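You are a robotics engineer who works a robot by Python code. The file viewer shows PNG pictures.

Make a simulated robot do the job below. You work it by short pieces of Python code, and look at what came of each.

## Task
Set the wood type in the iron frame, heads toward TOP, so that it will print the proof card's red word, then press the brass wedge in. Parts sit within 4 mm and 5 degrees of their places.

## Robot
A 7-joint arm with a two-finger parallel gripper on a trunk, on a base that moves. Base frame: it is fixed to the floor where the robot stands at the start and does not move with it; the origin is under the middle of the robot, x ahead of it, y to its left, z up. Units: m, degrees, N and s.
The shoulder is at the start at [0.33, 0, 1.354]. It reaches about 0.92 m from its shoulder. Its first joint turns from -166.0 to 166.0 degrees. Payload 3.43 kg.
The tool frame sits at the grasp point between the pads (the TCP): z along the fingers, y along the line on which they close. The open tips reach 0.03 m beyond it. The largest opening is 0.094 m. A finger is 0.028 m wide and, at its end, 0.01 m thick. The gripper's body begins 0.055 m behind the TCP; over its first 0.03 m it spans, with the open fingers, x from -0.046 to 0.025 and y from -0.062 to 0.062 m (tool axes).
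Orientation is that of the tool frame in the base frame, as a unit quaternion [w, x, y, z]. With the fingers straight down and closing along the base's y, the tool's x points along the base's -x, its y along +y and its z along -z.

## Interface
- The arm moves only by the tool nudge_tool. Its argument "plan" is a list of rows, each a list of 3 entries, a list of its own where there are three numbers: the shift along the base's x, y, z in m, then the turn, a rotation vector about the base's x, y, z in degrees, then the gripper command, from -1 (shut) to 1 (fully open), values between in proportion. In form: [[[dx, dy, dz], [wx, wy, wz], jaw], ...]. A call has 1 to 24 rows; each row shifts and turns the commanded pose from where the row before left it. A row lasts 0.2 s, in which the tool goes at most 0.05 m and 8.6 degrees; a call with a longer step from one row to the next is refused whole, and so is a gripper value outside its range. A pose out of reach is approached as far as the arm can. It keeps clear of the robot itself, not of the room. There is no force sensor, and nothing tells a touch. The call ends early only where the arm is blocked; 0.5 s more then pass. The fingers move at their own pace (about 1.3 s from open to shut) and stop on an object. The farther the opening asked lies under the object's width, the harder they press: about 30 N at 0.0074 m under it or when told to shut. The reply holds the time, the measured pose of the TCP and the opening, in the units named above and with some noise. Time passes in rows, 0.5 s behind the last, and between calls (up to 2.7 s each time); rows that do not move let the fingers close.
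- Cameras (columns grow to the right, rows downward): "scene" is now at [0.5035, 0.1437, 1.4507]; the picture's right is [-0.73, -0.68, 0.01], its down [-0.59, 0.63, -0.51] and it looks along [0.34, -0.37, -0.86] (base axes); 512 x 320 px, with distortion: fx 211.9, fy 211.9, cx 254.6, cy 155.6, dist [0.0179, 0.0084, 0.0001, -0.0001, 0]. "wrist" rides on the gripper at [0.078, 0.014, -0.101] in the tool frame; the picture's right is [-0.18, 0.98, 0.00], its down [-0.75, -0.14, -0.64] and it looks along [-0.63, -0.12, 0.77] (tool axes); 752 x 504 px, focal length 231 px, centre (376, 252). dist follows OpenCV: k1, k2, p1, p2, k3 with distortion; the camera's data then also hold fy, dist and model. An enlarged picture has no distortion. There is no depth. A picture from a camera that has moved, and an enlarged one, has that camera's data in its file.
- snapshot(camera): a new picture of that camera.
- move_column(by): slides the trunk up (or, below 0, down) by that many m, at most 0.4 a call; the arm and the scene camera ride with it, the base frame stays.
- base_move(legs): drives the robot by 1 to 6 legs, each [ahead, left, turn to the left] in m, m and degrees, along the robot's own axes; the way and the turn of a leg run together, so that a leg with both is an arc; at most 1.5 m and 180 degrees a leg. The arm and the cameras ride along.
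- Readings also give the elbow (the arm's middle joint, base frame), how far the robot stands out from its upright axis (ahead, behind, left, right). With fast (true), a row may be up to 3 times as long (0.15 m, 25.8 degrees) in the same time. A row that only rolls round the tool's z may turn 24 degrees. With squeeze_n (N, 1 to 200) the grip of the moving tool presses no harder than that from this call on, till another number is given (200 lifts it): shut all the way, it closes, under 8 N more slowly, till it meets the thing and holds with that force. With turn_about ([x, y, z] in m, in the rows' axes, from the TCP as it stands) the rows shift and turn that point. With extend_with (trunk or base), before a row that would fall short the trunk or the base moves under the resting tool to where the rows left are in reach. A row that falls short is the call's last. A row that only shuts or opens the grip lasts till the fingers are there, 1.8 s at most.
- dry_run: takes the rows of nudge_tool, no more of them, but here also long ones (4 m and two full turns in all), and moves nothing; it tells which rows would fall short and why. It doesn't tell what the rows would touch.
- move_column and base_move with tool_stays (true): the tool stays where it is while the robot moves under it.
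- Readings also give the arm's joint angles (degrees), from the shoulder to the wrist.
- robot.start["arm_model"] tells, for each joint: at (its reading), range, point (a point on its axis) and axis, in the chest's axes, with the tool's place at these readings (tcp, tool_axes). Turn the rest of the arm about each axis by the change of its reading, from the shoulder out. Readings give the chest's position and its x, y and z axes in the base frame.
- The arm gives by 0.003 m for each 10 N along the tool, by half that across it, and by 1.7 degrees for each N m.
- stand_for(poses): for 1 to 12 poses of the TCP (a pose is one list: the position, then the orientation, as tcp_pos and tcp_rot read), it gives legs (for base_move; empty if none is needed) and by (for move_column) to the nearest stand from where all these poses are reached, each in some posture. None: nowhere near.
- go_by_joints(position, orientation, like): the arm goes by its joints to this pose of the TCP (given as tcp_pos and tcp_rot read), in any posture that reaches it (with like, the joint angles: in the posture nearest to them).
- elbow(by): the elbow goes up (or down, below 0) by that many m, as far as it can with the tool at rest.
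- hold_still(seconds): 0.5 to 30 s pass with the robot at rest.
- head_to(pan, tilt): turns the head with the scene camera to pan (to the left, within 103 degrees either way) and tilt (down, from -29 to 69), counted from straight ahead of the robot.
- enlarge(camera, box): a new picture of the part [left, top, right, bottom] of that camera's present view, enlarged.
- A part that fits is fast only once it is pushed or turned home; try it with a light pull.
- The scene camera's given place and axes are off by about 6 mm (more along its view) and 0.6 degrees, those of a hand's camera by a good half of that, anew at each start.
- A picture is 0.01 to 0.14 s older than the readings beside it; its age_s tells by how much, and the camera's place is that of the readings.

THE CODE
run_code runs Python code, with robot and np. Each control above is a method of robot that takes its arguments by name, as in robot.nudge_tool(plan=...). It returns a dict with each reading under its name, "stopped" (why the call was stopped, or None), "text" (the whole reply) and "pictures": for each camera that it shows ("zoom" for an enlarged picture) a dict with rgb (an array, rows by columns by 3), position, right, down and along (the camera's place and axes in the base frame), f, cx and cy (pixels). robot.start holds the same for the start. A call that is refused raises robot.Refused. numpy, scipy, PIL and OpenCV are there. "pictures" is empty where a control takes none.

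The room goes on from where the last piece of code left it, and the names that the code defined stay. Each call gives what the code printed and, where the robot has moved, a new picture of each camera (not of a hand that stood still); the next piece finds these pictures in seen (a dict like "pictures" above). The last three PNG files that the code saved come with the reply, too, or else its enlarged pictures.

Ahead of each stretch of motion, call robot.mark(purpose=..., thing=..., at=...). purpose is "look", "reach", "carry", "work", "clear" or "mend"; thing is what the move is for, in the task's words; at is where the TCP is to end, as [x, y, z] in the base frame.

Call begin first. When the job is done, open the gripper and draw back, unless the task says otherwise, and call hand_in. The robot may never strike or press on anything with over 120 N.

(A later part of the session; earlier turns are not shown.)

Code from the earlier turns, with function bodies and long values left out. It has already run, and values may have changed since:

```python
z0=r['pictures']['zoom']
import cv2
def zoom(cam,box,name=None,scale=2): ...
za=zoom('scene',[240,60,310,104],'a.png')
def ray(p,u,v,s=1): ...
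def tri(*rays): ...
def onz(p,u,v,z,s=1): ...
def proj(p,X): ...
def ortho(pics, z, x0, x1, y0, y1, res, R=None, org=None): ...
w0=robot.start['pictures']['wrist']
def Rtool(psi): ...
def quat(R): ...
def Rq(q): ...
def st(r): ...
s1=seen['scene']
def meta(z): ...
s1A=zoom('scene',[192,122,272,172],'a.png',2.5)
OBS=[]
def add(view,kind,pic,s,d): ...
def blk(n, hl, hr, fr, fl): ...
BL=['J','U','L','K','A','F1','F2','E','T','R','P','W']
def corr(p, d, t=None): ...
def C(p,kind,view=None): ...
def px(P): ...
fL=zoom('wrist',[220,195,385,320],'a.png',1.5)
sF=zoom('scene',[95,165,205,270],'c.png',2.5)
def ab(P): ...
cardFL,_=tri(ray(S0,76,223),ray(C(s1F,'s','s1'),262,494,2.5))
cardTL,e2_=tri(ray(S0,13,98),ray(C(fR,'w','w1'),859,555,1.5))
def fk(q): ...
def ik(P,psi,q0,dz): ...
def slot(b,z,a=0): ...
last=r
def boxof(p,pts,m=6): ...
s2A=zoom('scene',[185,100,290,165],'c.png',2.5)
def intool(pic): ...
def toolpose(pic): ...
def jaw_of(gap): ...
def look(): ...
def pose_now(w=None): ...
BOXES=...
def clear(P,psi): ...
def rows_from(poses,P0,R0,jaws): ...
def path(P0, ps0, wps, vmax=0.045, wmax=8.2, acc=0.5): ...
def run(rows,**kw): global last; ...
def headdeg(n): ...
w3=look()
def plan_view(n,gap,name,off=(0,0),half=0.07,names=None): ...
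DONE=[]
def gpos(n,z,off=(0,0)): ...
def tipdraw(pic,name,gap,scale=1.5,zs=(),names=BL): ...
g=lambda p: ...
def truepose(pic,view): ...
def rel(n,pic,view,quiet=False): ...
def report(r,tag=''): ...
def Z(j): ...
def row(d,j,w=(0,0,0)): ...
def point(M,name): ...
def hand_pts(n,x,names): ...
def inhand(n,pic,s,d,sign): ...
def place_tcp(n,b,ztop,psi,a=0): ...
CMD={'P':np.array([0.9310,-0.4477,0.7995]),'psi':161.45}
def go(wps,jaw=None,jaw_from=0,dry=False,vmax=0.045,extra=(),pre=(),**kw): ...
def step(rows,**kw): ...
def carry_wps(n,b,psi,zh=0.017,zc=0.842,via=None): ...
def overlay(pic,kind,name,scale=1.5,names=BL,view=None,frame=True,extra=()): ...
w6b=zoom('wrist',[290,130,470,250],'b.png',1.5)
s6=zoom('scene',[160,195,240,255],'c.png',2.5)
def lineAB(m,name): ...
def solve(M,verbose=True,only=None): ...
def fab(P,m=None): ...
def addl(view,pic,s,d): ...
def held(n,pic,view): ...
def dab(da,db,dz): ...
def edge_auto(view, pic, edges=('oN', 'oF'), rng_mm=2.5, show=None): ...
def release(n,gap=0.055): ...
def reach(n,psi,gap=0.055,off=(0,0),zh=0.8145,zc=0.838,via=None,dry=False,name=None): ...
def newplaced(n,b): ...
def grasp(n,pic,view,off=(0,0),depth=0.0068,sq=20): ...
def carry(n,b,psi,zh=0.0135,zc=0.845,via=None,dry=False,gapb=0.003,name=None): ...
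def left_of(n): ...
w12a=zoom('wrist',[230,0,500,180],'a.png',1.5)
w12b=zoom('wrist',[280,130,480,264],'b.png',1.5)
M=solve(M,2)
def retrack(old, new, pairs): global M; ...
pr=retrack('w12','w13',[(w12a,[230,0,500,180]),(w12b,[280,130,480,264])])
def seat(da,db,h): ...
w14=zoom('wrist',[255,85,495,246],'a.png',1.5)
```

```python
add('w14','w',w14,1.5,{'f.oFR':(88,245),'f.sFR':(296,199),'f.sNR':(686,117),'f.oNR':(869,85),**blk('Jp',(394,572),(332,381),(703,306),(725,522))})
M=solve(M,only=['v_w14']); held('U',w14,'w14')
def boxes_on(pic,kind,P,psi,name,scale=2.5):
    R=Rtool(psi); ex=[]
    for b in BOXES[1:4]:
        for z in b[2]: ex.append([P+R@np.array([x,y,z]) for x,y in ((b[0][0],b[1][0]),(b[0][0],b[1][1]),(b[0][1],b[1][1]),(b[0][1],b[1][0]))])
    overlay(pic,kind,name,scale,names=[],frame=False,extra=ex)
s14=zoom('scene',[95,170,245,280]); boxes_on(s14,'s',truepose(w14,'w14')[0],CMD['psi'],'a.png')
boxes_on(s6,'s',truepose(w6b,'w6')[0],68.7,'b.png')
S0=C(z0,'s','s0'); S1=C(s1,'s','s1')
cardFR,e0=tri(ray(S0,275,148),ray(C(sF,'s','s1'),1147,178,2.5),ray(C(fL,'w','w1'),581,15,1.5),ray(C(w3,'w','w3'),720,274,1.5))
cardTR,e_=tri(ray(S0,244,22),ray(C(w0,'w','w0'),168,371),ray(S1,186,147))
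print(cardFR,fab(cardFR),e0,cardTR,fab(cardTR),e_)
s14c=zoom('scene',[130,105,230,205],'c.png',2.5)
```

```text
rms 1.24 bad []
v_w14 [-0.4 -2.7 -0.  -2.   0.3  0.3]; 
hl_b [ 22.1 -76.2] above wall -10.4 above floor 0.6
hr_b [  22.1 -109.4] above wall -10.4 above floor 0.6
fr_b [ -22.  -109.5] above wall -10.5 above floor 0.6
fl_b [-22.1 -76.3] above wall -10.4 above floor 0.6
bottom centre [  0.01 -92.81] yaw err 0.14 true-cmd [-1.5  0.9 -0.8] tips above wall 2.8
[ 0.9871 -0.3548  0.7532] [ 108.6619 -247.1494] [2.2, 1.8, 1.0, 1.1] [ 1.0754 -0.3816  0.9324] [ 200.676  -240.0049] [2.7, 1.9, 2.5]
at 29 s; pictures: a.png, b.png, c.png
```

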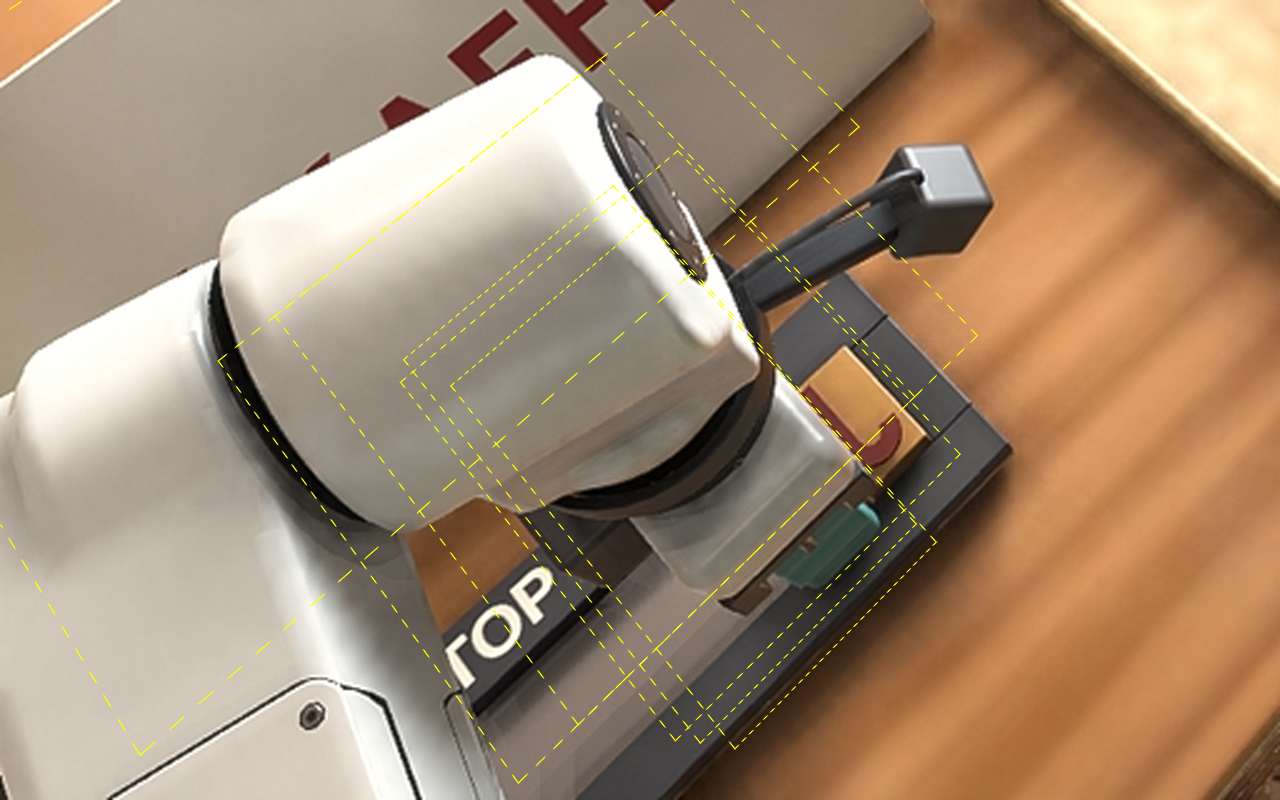

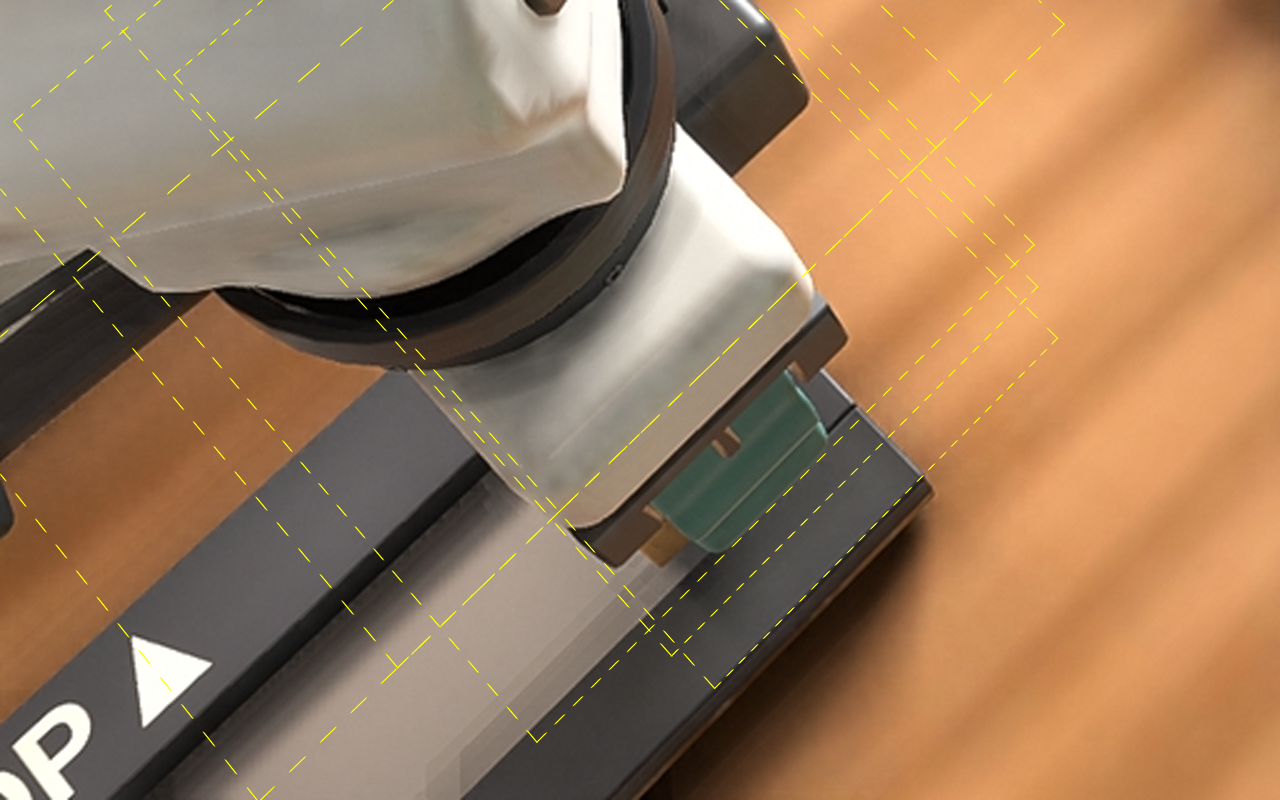

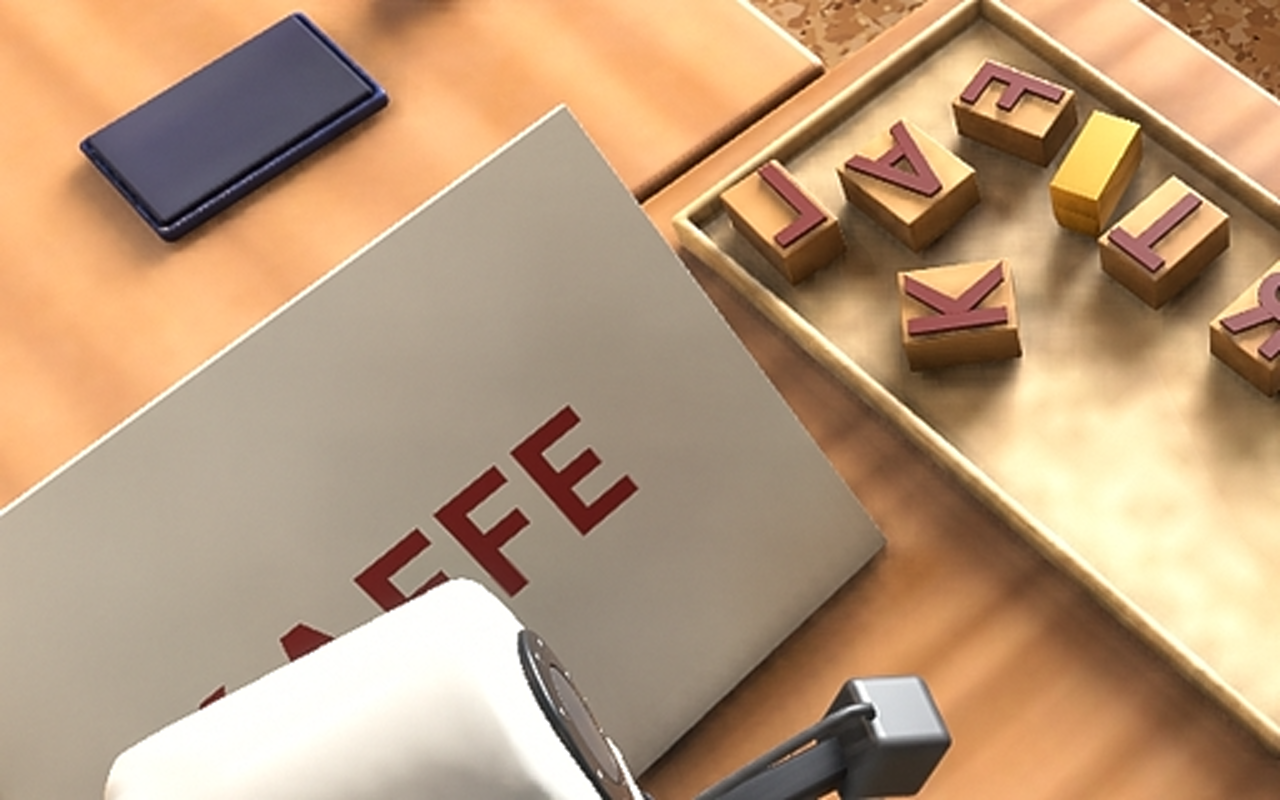

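```python
X,e=tri(ray(C(s14c,'s'),817,63,2.5),ray(C(s1A,'s','s1'),272,180,2.5),ray(C(za,'s','s0'),288,101,2)); print('back table corner',X,fab(X),e)
X,e=tri(ray(C(s14c,'s'),680,218,2.5),ray(C(s1A,'s','s1'),35,477,2.5),ray(C(s2A,'s','s2'),8,399,2.5)); print('tray FL',X,fab(X),e)
X,e=tri(ray(C(s14c,'s'),563,102,2.5),ray(S0,244,22),ray(S1,186,147)); print('card top',X,fab(X),e)
cardTR=X; cardFL=cardFL+[-0.003,0,0.003]; cardTL=cardTL+[-0.003,0,0.005]
CARD=np.array([cardFR+(cardFL-cardFR)*u*(1-v)+((cardTR-cardFR)+(cardTL-cardTR)*u)*v for u in np.linspace(0,1,60) for v in np.linspace(0,1,36)])
BOXES[3]=((-.05,.05),(-.05,.05),(-.28,-.15))
psL=headdeg('L')+270
print(psL,clear(gpos('L',0.8),psL),clear(gpos('L',0.83),psL))
def fpt(a,b,z): return slot(b/1000,z,a/1000)
cp=np.array(last['chest position']);cR=np.array(last['chest axes']).T
q=np.array(last['joint angles'],float)
for P in [fpt(10,-200,.84),fpt(60,-300,.84),fpt(150,-325,.84),gpos('L',0.83),gpos('L',0.80)]:
    q,e=ik(P,psL,q,0); _,_,pts=fk(q); pts=[cR@p+cp for p in pts]
    L=np.linspace(pts[3],pts[5],30); dmin=np.linalg.norm(L[:,None]-CARD[None],axis=2).min()
    print(q.round(0),'elbow',pts[3],'wrist',pts[5],'axis to card %.3f'%dmin)
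```

```text
back table corner [ 1.1315 -0.5602  0.7517] [ 317.8945 -385.8693] [0.7, 0.4, 0.4]
tray FL [ 1.1347 -0.4534  0.7641] [ 282.0146 -285.2596] [0.3, 0.6, 0.9]
card top [ 1.0693 -0.3772  0.9416] [ 193.3355 -238.1456] [2.2, 1.4, 2.0]
245.44338716306365 0.01976314166882367 0.019766145452545486
[ -76.   51.   91.  109.  -52. -102. -117.] elbow [0.7372 0.0033 1.0011] wrist [ 0.9124 -0.2748  1.045 ] axis to card 0.211
[ -55.   50.   84.  101.  -51. -102. -127.] elbow [ 0.7985 -0.0818  1.0004] wrist [ 0.9226 -0.3862  1.045 ] axis to card 0.180
[ -39.   55.   76.   81.  -53.  -96. -122.] elbow [ 0.8447 -0.1482  1.0324] wrist [ 0.9973 -0.4422  1.045 ] axis to card 0.139
[ -25.   61.   69.   51.  -56.  -87. -108.] elbow [ 0.8728 -0.2191  1.0727] wrist [ 1.0911 -0.4656  1.035 ] axis to card 0.110
[ -24.   60.   69.   47.  -55.  -84. -106.] elbow [ 0.8676 -0.2278  1.0633] wrist [ 1.0911 -0.4656  1.005 ] axis to card 0.088
at 29 s; pictures: none, as the robot has not moved
```

```python
CMD['P']=truepose(w14,'w14')[0]
newplaced('U',-0.0928)
release('U')
w15=zoom('wrist',[255,70,495,231],'b.png',1.5)
via=[(fpt(25,-230,0.838),psL+2),(fpt(120,-322,0.842),psL)]
reach('L',psL,via=via)
w16=zoom('wrist',[280,130,490,270]); overlay(w16,'w','a.png',names=[n for n in BL if n not in DONE+['J0']])
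print(last['elbow'])
s16=zoom('scene',[130,70,260,170],'c.png',2.5)
```

```text
at [ 0.941  -0.1717  0.8241] psi 248.63 tilt [0.07 0.04] read [0.9407, -0.1735, 0.8237] gap 0.0551 q [-89.2, 53.8, 93.0, 105.3, -54.3, -96.6, -104.8] t 30.3 None
cmd [ 0.9423 -0.1714  0.823 ] cam-cmd [-1.3 -0.3  1.1] read-cmd [-1.6 -2.1  0.7]
rows 11 card clearance 0.014
 at [ 1.092  -0.4653  0.8134] psi 245.34 tilt [0.06 0.16] read [1.0923, -0.4668, 0.8139] gap 0.0551 q [-26.8, 60.1, 70.1, 53.5, -54.8, -86.7, -109.1] t 33.2 None
cmd [ 1.0911 -0.4657  0.8145] cam-cmd [ 0.9  0.4 -1.1] read-cmd [ 1.2 -1.1 -0.6]
[0.8822, -0.2136, 1.0602]
at 33 s; pictures: scene, wrist, b.png, a.png, c.png
```

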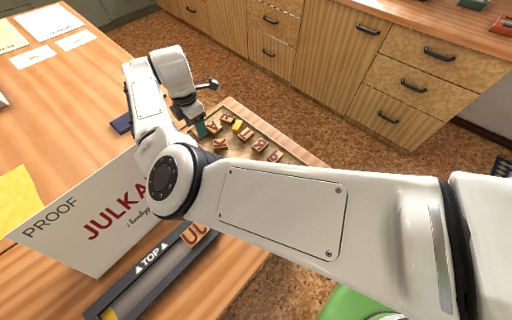

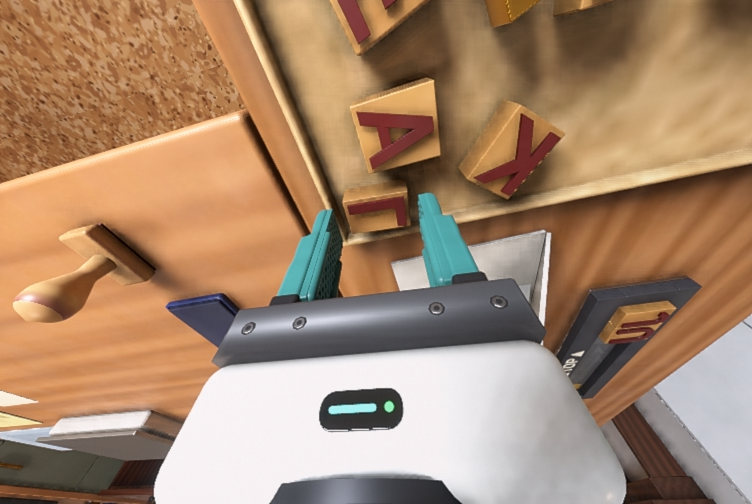

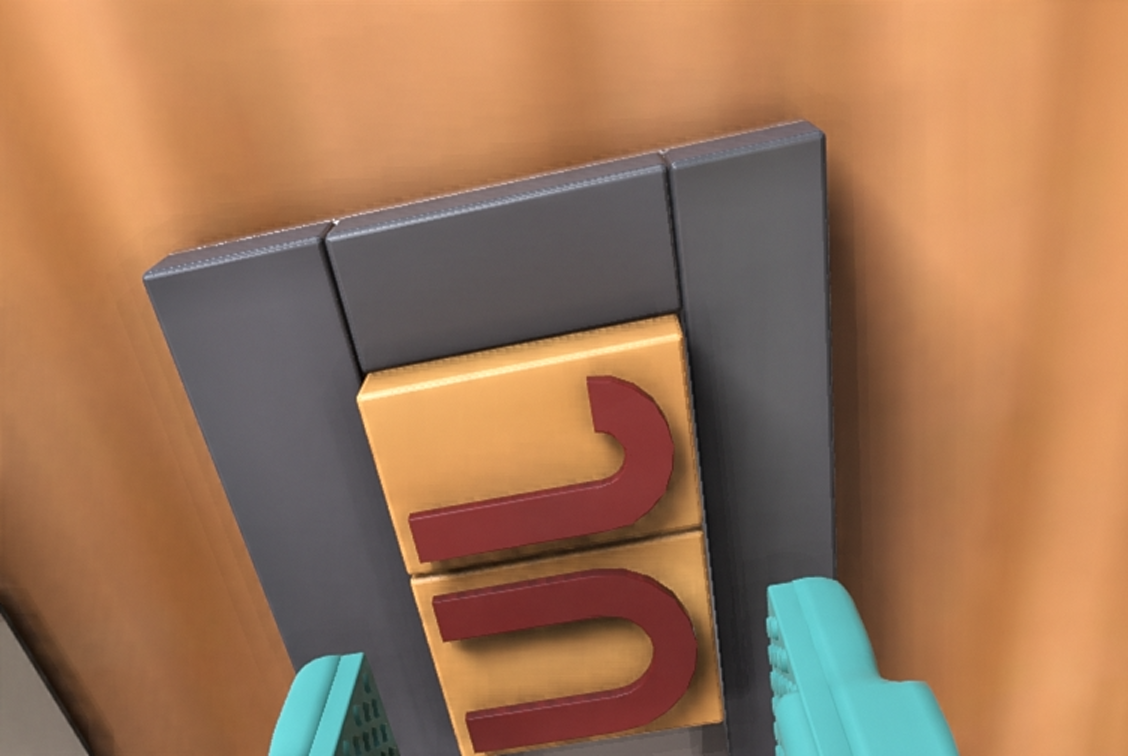

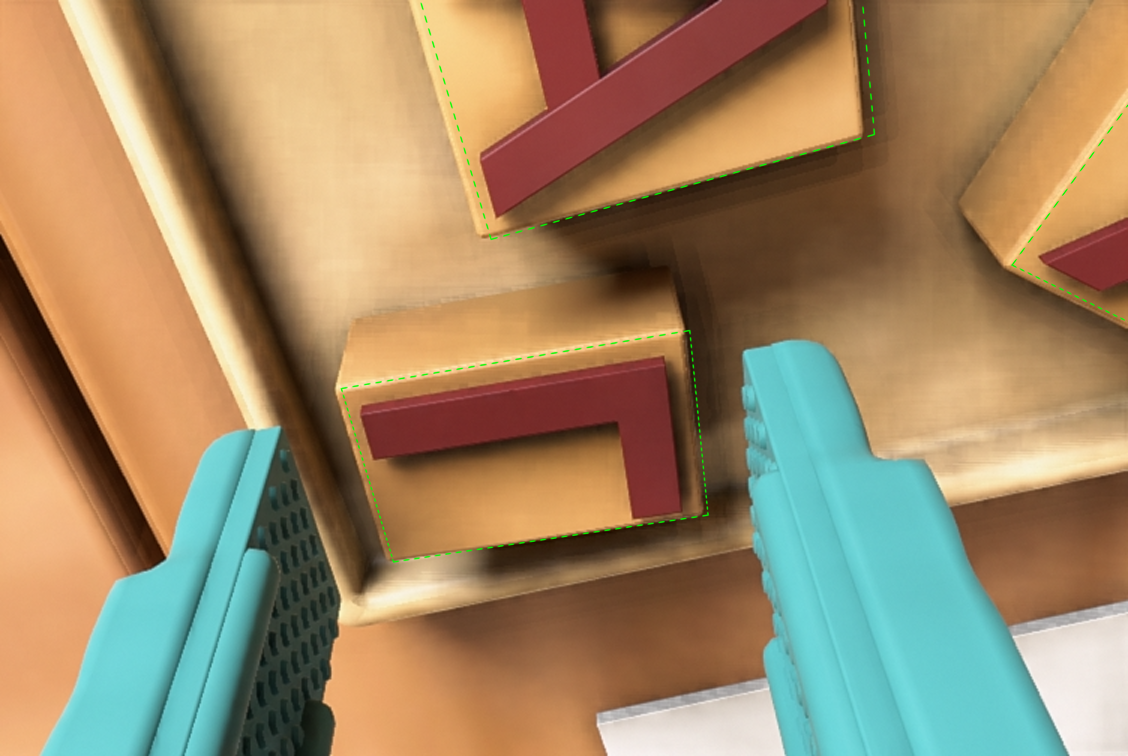

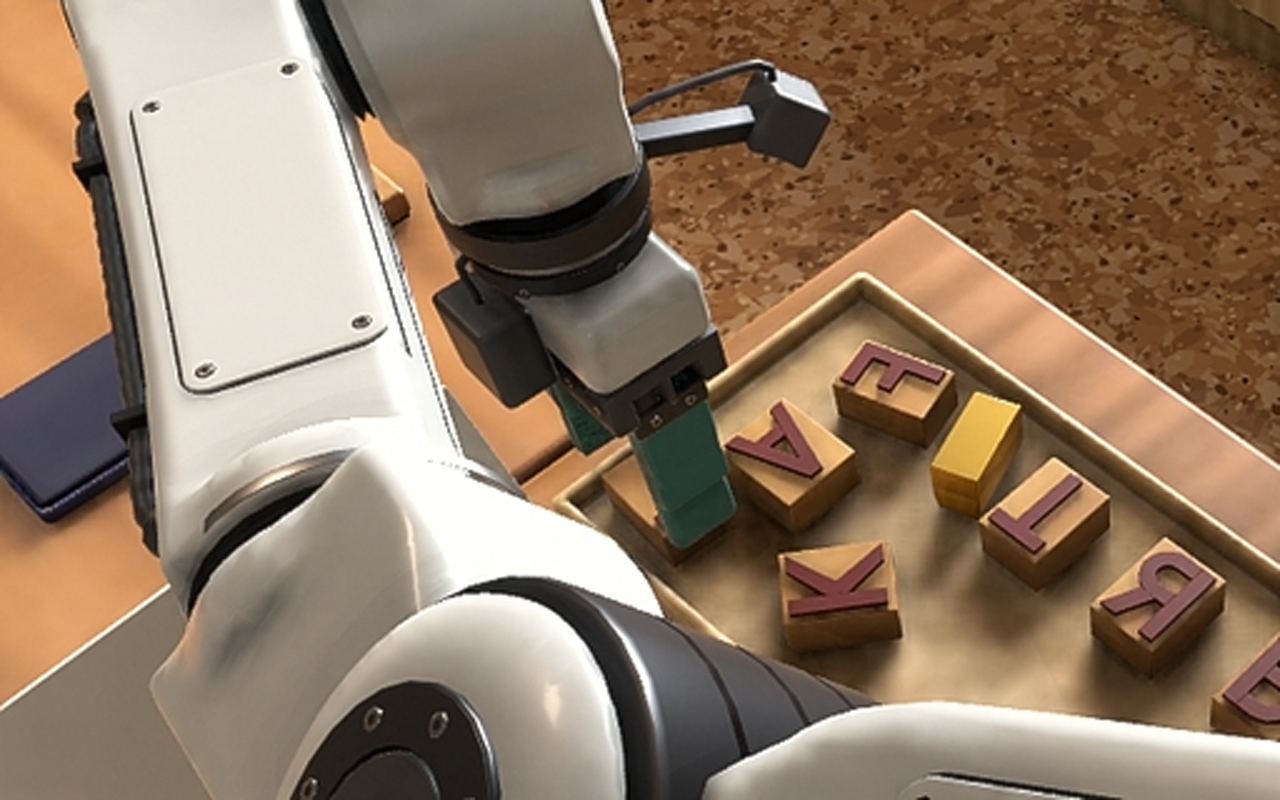

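```python
add('w15','w',w15,1.5,{'f.oFR':(143,277),'f.sFR':(325,239),'f.sNR':(669,167),'f.oNR':(826,137),**blk('Jp',(409,574),(357,400),(682,334),(702,526)),**blk('Up',None,(411,579),(703,531),(724,722))})
def which(n,pic,uv,s=1.5,bot=False):
    ks=[n+'.'+k+('_b' if bot else '') for k in('hl','hr','fr','fl')]; q=proj(C(pic,'w'),np.array([point(M,k) for k in ks]))*s
    return ks[int(np.argmin(np.linalg.norm(q-uv,axis=1)))]
def addauto(view,pic,n,tops,bots=()):
    d={which(n,pic,uv):uv for uv in tops}; d.update({which(n,pic,uv,bot=True):uv for uv in bots}); add(view,'w',pic,1.5,d); print(list(d))
addauto('w16',w16,'L',[(336,387),(391,561),(703,515),(684,331)],[(354,319),(670,266)])
addauto('w16',w16,'A',[(862,138),(480,238)]); addauto('w16',w16,'K',[(1006,267)],[(961,205)])
M=solve(M,only=['v_w15','v_w16','Up','L']); rel('L',w16,'w16')
w16A=zoom('wrist',[320,65,480,180],'a.png',1.5); w16K=zoom('wrist',[435,92,595,205],'b.png',1.5)
w16c=look(); overlay(w16c,'w','c.png',names=[],view='w16',extra=[[cardFR,cardTR,cardTL,cardFL]])
```

```text
['L.hr', 'L.hl', 'L.fl', 'L.fr', 'L.hr_b', 'L.fr_b']
['A.hr', 'A.fr']
['K.fl', 'K.fl_b']
rms 0.84 bad []
v_w15 [ 0.2 -0.2 -0.3 -0.5 -0.4  1.1]; v_w16 [-0.8  0.3  0.2 -0.1 -0.7  0.4]; Up [ 0.9423 -0.1713] ab [  0.  -92.6] head -21.3 w 33.8
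L [ 1.0909 -0.4656] ab [ 245.7 -312.6] head -24.6 w 27.4

L top centre in tool mm [ 0.8  0.  36.3] head angle in tool -90.0
at 33 s; pictures: a.png, b.png, c.png
```

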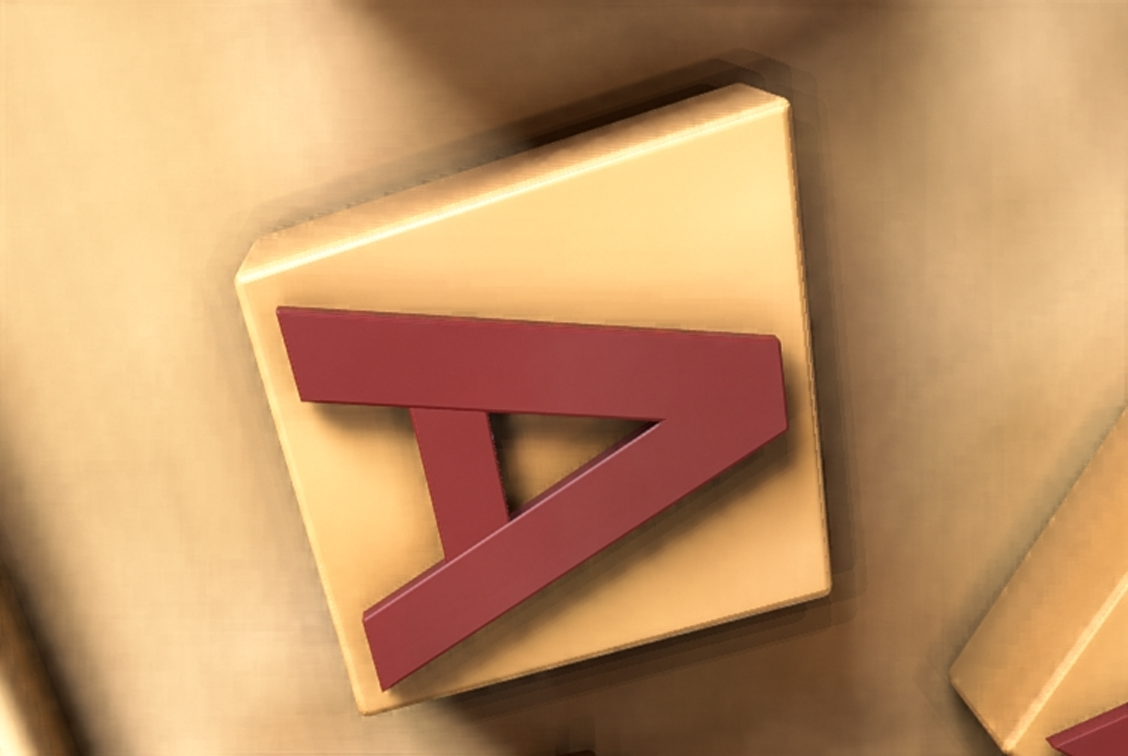

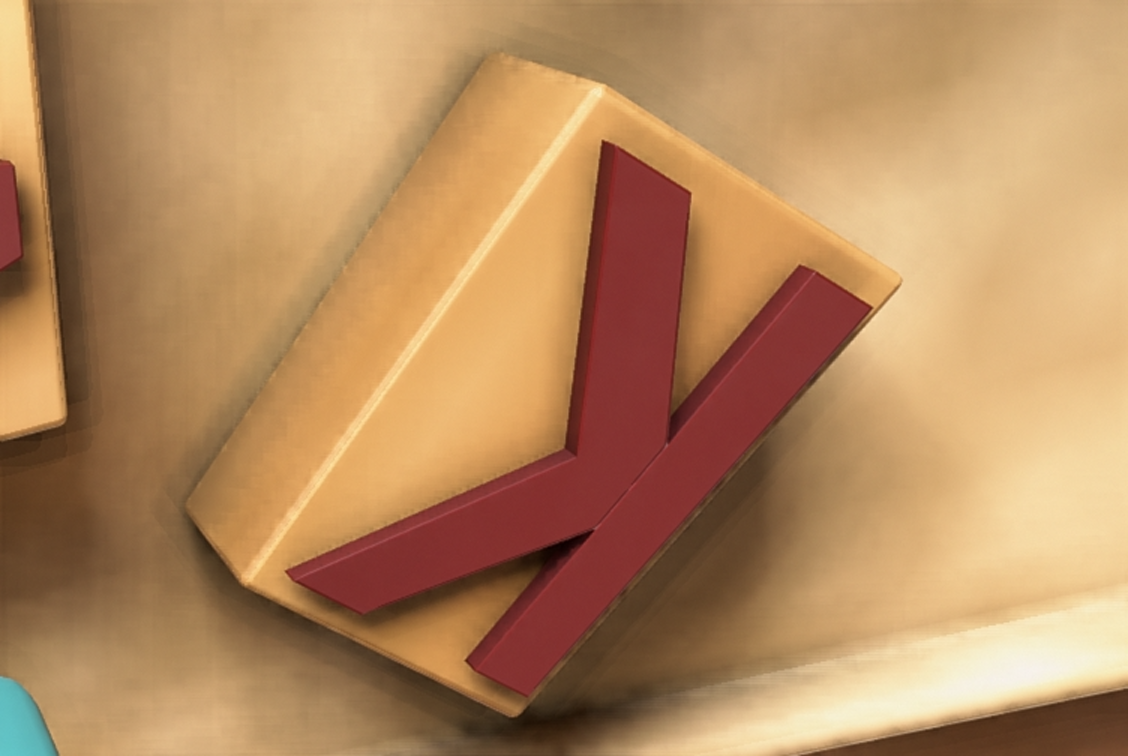

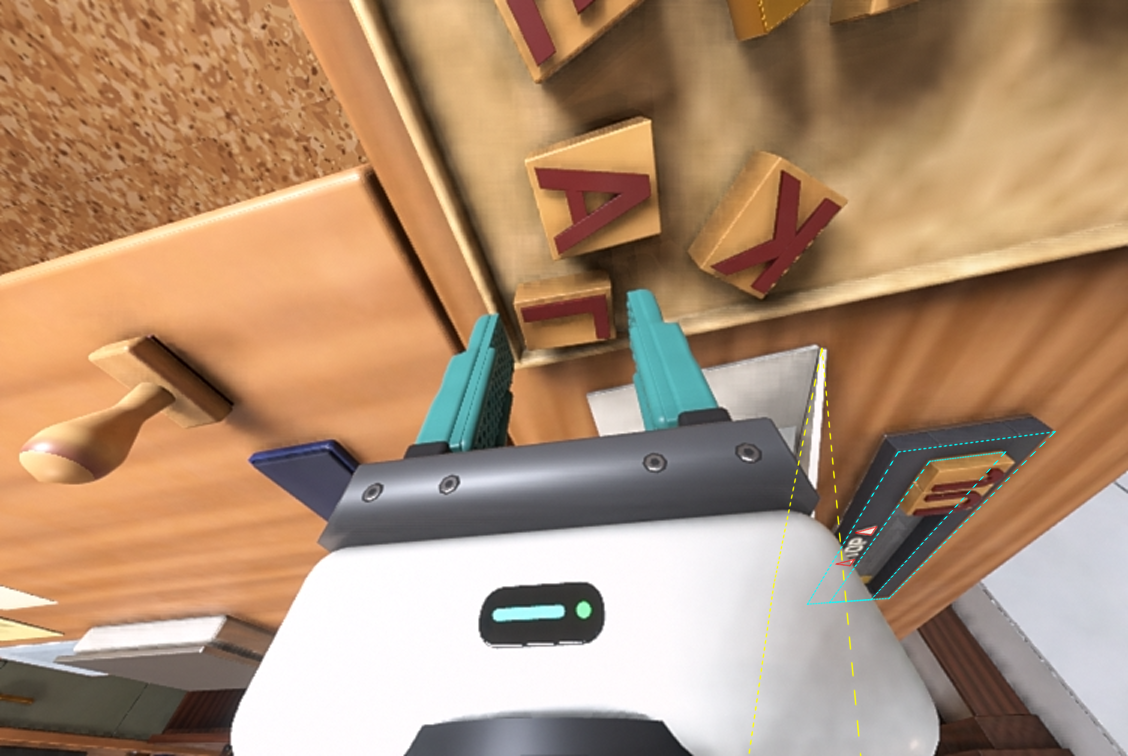

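```python
addauto('w16',w16A,'A',[(234,281),(791,102),(831,595),(362,716)],[(256,241),(739,82)])
addauto('w16',w16K,'K',[(600,88),(904,280),(515,718),(244,584)],[(494,51),(184,510)])
M=solve(M,only=['v_w16','A','K','L'])
grasp('L',w16,'w16',off=(0,0.0025))
w17=zoom('wrist',[290,150,470,270],'a.png',1.5)
```

```text
['A.fl', 'A.hl', 'A.hr', 'A.fr', 'A.fl_b', 'A.hl_b']
['K.hl', 'K.hr', 'K.fr', 'K.fl', 'K.hl_b', 'K.fl_b']
rms 0.88 bad []
v_w16 [-0.8 -0.   0.5  0.8  0.   0.6]; A [ 1.0518 -0.5025] ab [ 222.7 -361.2] head 160.3 w 37.2
K [ 1.0021 -0.451 ] ab [ 157.6 -331.3] head -148.9 w 34.2
L [ 1.0909 -0.4656] ab [ 245.7 -312.6] head -24.6 w 27.4

true-cmd [ 0.1  0.5 -0.5] d [  0.8   1.8 -13.4]
 at [ 1.0927 -0.463   0.8007] psi 245.42 tilt [-0.13  0.13] read [1.0933, -0.4646, 0.8016] gap 0.044 q [-26.3, 59.3, 69.9, 51.6, -54.2, -85.2, -108.0] t 35.2 None
cmd [ 1.092  -0.4634  0.8006] cam-cmd [0.7 0.4 0.2] read-cmd [ 1.3 -1.2  1. ]
at 35 s; pictures: scene, wrist, a.png
```

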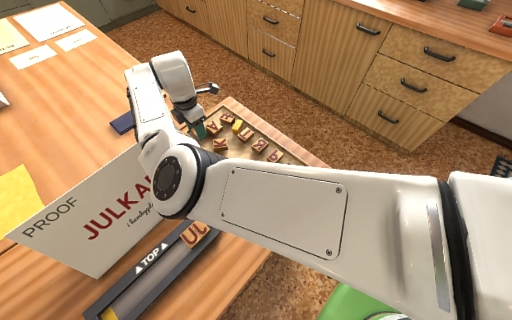

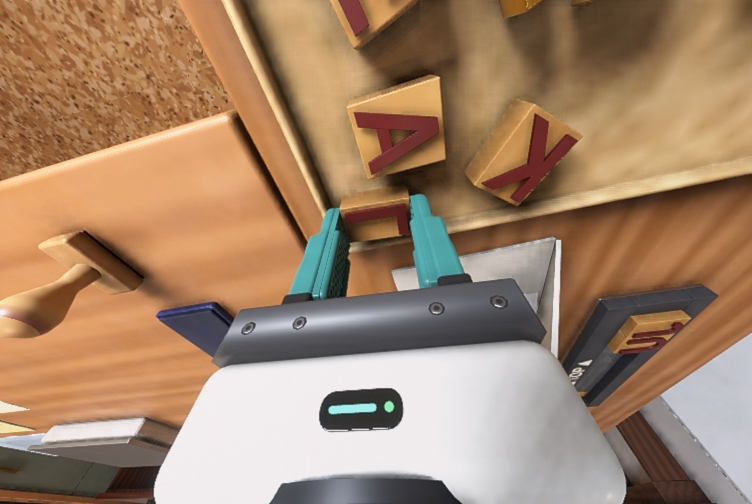

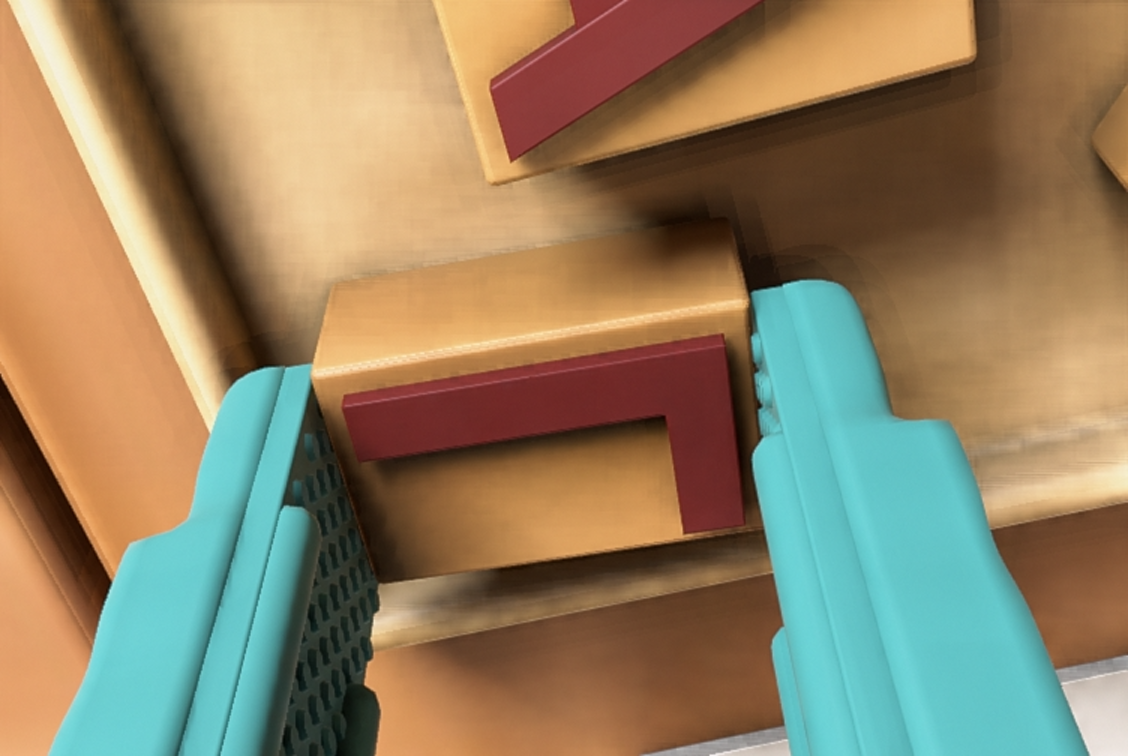

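```python
inhand('L',w17,1.5,{'hr':(312,376),'fr':(749,300),'hl':(378,584),'hr_b':(333,283),'fr_b':(729,216)},-1)
TB={'L':-0.0614,'K':-0.0296,'A':0.0072,'F2':0.0410,'F1':0.0703,'E':0.0996}
DONE.append('L'); thf=np.degrees(M['f'][2])
via=[(fpt(130,-322,0.845),psL),(fpt(30,-240,0.845),psL+2)]
def carry(n,b,psi,zh=0.0140,zc=0.845,via=None,dry=False,gapb=0.002,name=None):
    P0,ps0=CMD['P'],CMD['psi']; zt=M['Wz'][1] if n=='W' else M['z'][1]
    T=place_tcp(n,b+gapb,zt+zh,psi)
    robot.mark(purpose='carry',thing=name or 'wood type '+n[0],at=[float(a) for a in place_tcp(n,b,zt,psi)])
    if via is None: via=[(np.r_[(P0[:2]+T[:2])/2,zc],(ps0+psi)/2)]
    u0=via[0][0]-P0;u0[2]=0;u0/=np.linalg.norm(u0); u=T-via[-1][0];u[2]=0;u/=np.linalg.norm(u)
    w=[(np.r_[P0[:2]+u0[:2]*0.001,P0[2]+0.030],ps0)]+via+[(np.r_[T[:2]-u[:2]*0.02,T[2]+0.027],psi),(T+[0,0,0.016],psi)]
    return go(w,extra=[row([0,0,-0.010],-1),row([0,0,-0.006],-1)],dry=dry)
carry('L',TB['L'],thf+270,via=via)
B18a=[255,40,475,187];B18b=[280,130,480,264]
w18a=zoom('wrist',B18a,'a.png',1.5)
w18b=zoom('wrist',B18b,'b.png',1.5)
```

```text
L top centre in tool mm [ 2.7  0.2 23. ] yaw -90.2 roll 0.5 w 27.4 res [-1.  -2.2 -0.2  1.7  1.1  0.1 -0.2  0.8 -0.1 -0.3]
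rows 14 card clearance 0.017
 at [ 0.953  -0.1395  0.8152] psi 248.53 tilt [0.24 0.14] read [0.9536, -0.1403, 0.8145] gap 0.044 q [-90.5, 57.9, 95.7, 101.0, -57.4, -90.9, -101.6] t 38.3 None
cmd [ 0.9555 -0.1379  0.8143] cam-cmd [-2.4 -1.5  0.9] read-cmd [-1.9 -2.4  0.2]
at 38 s; pictures: scene, wrist, a.png, b.png
```

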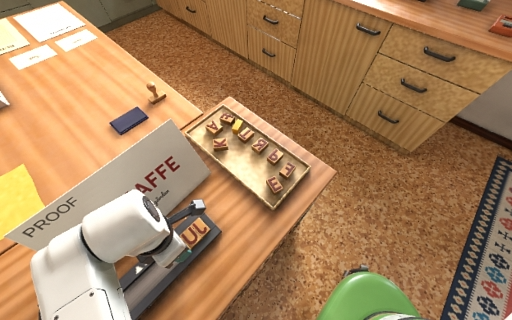

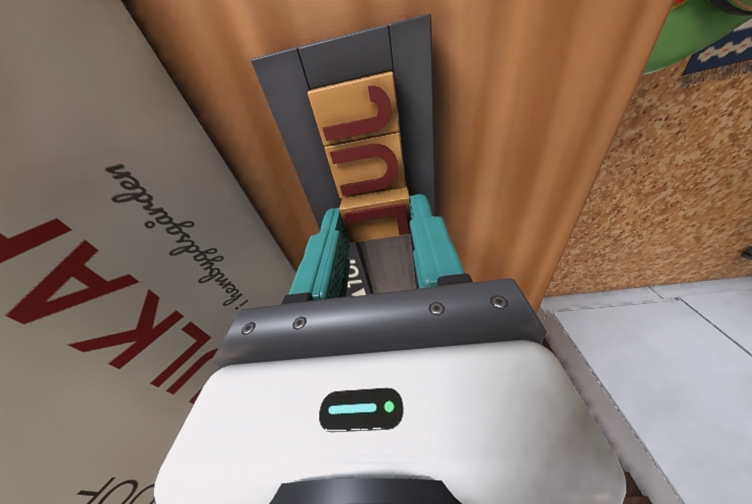

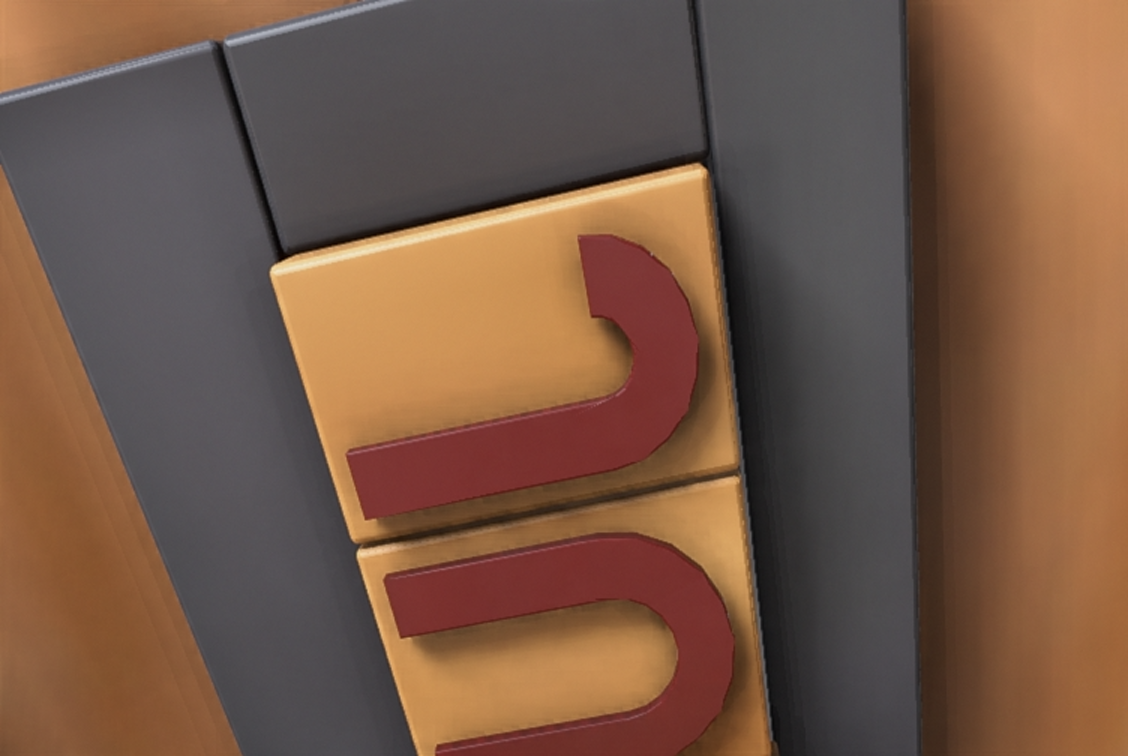

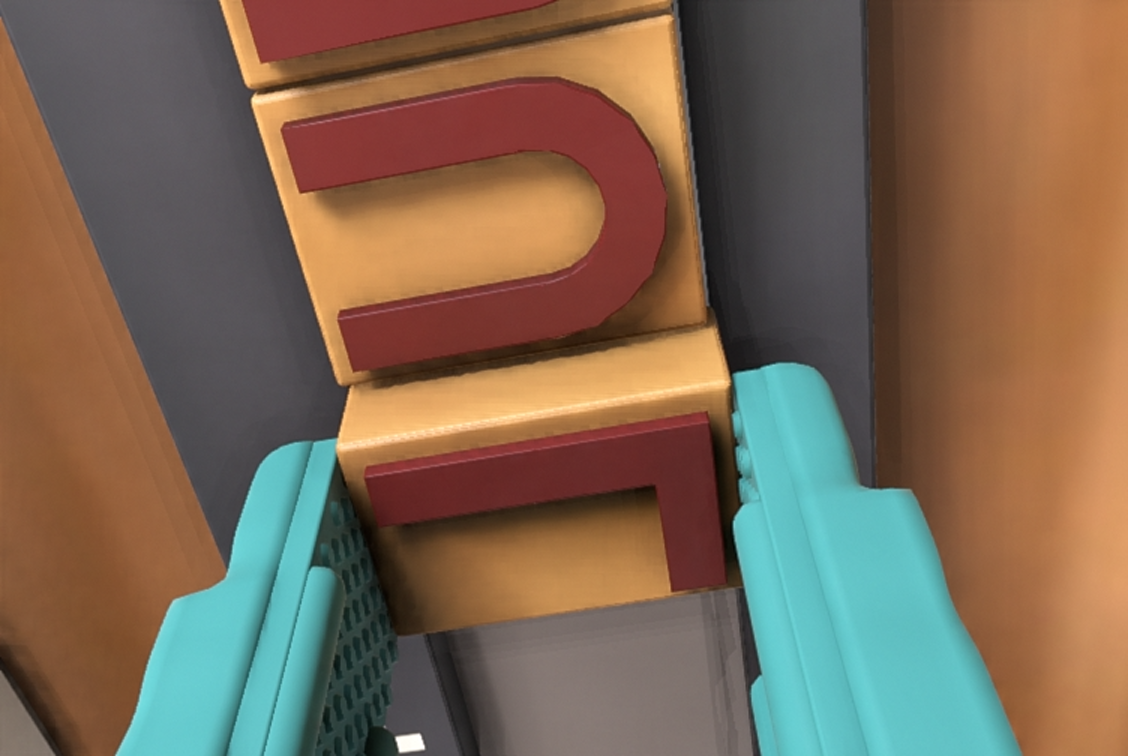

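```python
add('w18','w',w18a,1.5,{'f.sFR':(220,43),**blk('Jp',(353,544),(269,269),(707,166),(738,468)),'Up.hr':(356,550),'Up.fr':(739,477)})
addl('w18',w18a,1.5,{'oF':[(0,162),(241,756)],'oN':[(905,0),(920,750)]})
add('w18','w',w18b,1.5,blk('Up',(338,387),(251,95),(672,15),(707,323)))
addl('w18',w18b,1.5,{'oF':[(2,2),(200,530)],'oN':[(867,0),(876,480)]})
M=solve(M,only=['v_w18','Up','Jp'])
inhand('L',w18b,1.5,{'hr':(337,448),'fr':(730,383),'hl':(397,636)},-1)
c,z,yw=held('L',w18b,'w18')
```

```text
rms 1.00 bad [('w18', 'ln.oF.1', array([ 7.9, -2.9]))]
v_w18 [ 0.4 -0.2 -0.6 -1.8  0.2  2.5]; Up [ 0.9423 -0.1714] ab [  0.1 -92.7] head -21.3 w 33.5
Jp [ 0.9311 -0.2   ] ab [   0.1 -123.4] head -21.0 w 26.4

L top centre in tool mm [ 2.4  0.1 23.4] yaw -90.1 roll 0.4 w 27.4 res [-0.2 -0.8 -0.4  0.5  0.3  0.4]
hl_b [ 20.9 -47.9] above wall 3.1 above floor 14.1
hr_b [ 20.9 -75.3] above wall 3.2 above floor 14.2
fr_b [-23.3 -75.4] above wall 3.0 above floor 14.1
fl_b [-23.3 -48. ] above wall 2.9 above floor 14.0
bottom centre [ -1.19 -61.64] yaw err 0.09 true-cmd [-2.2 -1.8  0.2] tips above wall 16.3
at 38 s; pictures: none, as the robot has not moved
```

```python
OBS[:]=[o for o in OBS if not(o[0]=='w18' and o[6]=='ln.oF.1' and o[4]==530)]
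def centre_and_seat(n,old,new,pairs,c,z,yw=0):
    hw=z-M['f'][3]
    step([row(dab(-c[0],TB[n]+0.0002-c[1],-max(0,hw-0.0012)),-1,(0,0,-yw if abs(yw)>0.3 else 0))])
    pr=retrack(old,new,pairs)
    c2,z2,y2=held(n,pr[-1][0],new)
    if abs(c2[0])<0.0006 and abs(c2[1]-TB[n])<0.001:
        seat(-c2[0]*0.7,TB[n]-c2[1],z2-M['zfl'][0]-0.0001); return True
    return False
ok=centre_and_seat('L','w18','w19',[(w18a,B18a),(w18b,B18b)],c,z,yw)
w20=zoom('wrist',[245,85,495,252],'a.png',1.5)
```

```text
at [ 0.9565 -0.14    0.8131] psi 248.44 tilt [0.24 0.1 ] read [0.9569, -0.1403, 0.8141] gap 0.044 q [-90.1, 57.9, 95.5, 100.4, -57.4, -90.8, -101.3] t 38.8 None
cmd [ 0.9568 -0.138   0.8125] cam-cmd [-0.2 -2.   0.6] read-cmd [ 0.1 -2.3  1.6]
rms 2.78 bad [('w19', 'Up.hl', array([11.4, 19.6])), ('w19', 'Up.fl', array([15.4, -7.4]))]
v_w19 [-0.9 -0.1  0.1 -1.4 -0.7  4.2]; 
hl_b [ 23.1 -47.5] above wall 1.6 above floor 12.7
hr_b [ 23.1 -74.9] above wall 1.7 above floor 12.8
fr_b [-21.1 -74.9] above wall 1.6 above floor 12.6
fl_b [-21.1 -47.6] above wall 1.4 above floor 12.5
bottom centre [  1.01 -61.22] yaw err 0.09 true-cmd [-1.3 -2.1  0.6] tips above wall 14.8
at 39 s; pictures: scene, wrist, a.png
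```

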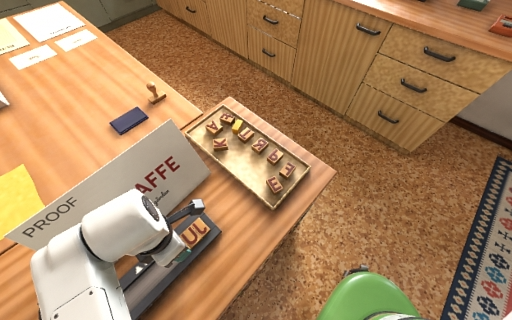

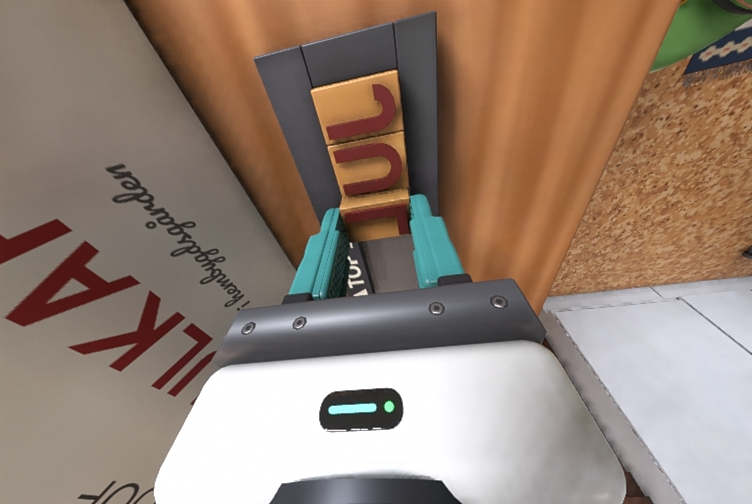

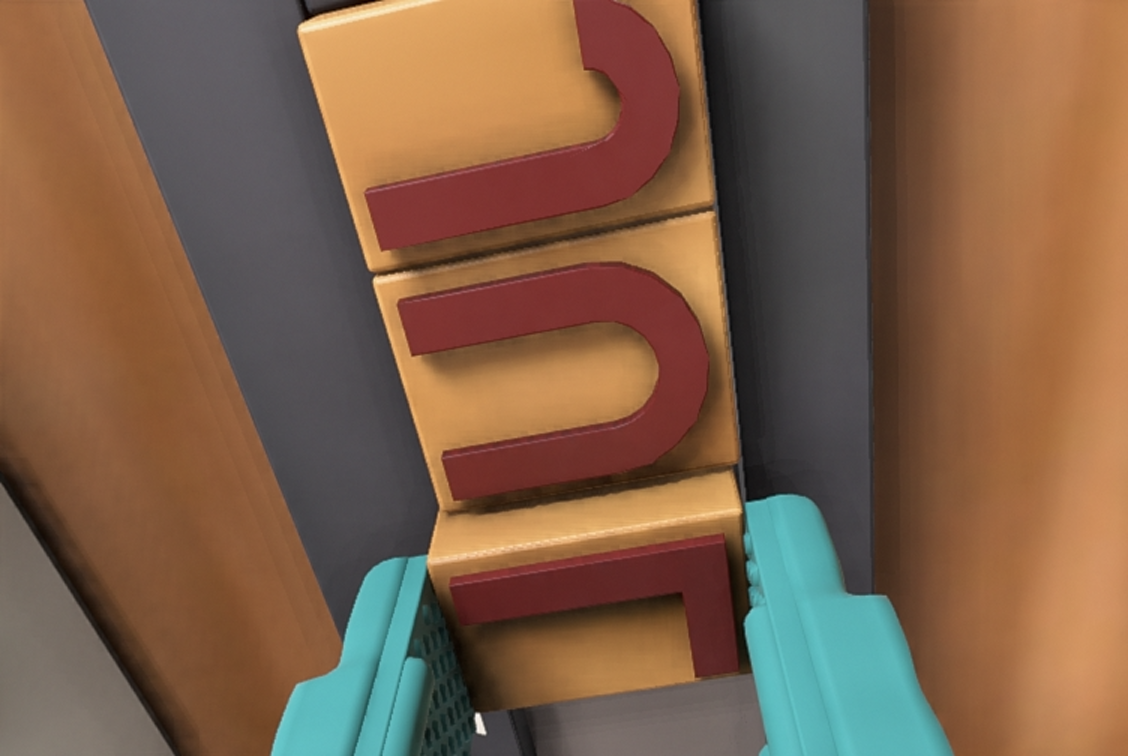

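```python
OBS[:]=[o for o in OBS if not(o[0]=='w19' and o[6] in('Up.hl','Up.fl'))]
M=solve(M,only=['v_w19']); c,z,yw=held('L',w20,'w19')
def seat(da,db,h):
    return step([row(dab(da,0,-0.0004),-1),row(dab(0,0,-0.0026),-1),row(dab(0,db*0.3,-(h-0.003)*0.5),-1),row(dab(0,db*0.45,-(h-0.003)*0.37),-1),row(dab(0,db*0.25,-(h-0.003)*0.13),-1)])
seat(-c[0]*0.85,TB['L']-c[1],z-M['zfl'][0]-0.0001)
w21=zoom('wrist',[245,85,495,252],'a.png',1.5)
```

```text
rms 0.62 bad []
v_w19 [-0.8 -0.2  0.  -0.9  0.2  1.7]; 
hl_b [ 23.3 -47.6] above wall 1.6 above floor 12.6
hr_b [ 23.3 -74.9] above wall 1.7 above floor 12.7
fr_b [-20.9 -74.9] above wall 1.5 above floor 12.6
fl_b [-20.9 -47.5] above wall 1.4 above floor 12.4
bottom centre [  1.2  -61.23] yaw err -0.05 true-cmd [-1.1 -2.2  0.6] tips above wall 14.8
 at [ 0.9561 -0.1372  0.8022] psi 248.58 tilt [0.24 0.13] read [0.9559, -0.1394, 0.8015] gap 0.044 q [-90.6, 57.0, 96.3, 99.2, -56.4, -89.6, -100.4] t 40.4 None
cmd [ 0.9557 -0.1378  0.8   ] cam-cmd [0.3 0.5 2.2] read-cmd [ 0.2 -1.6  1.5]
at 40 s; pictures: scene, wrist, a.png
```

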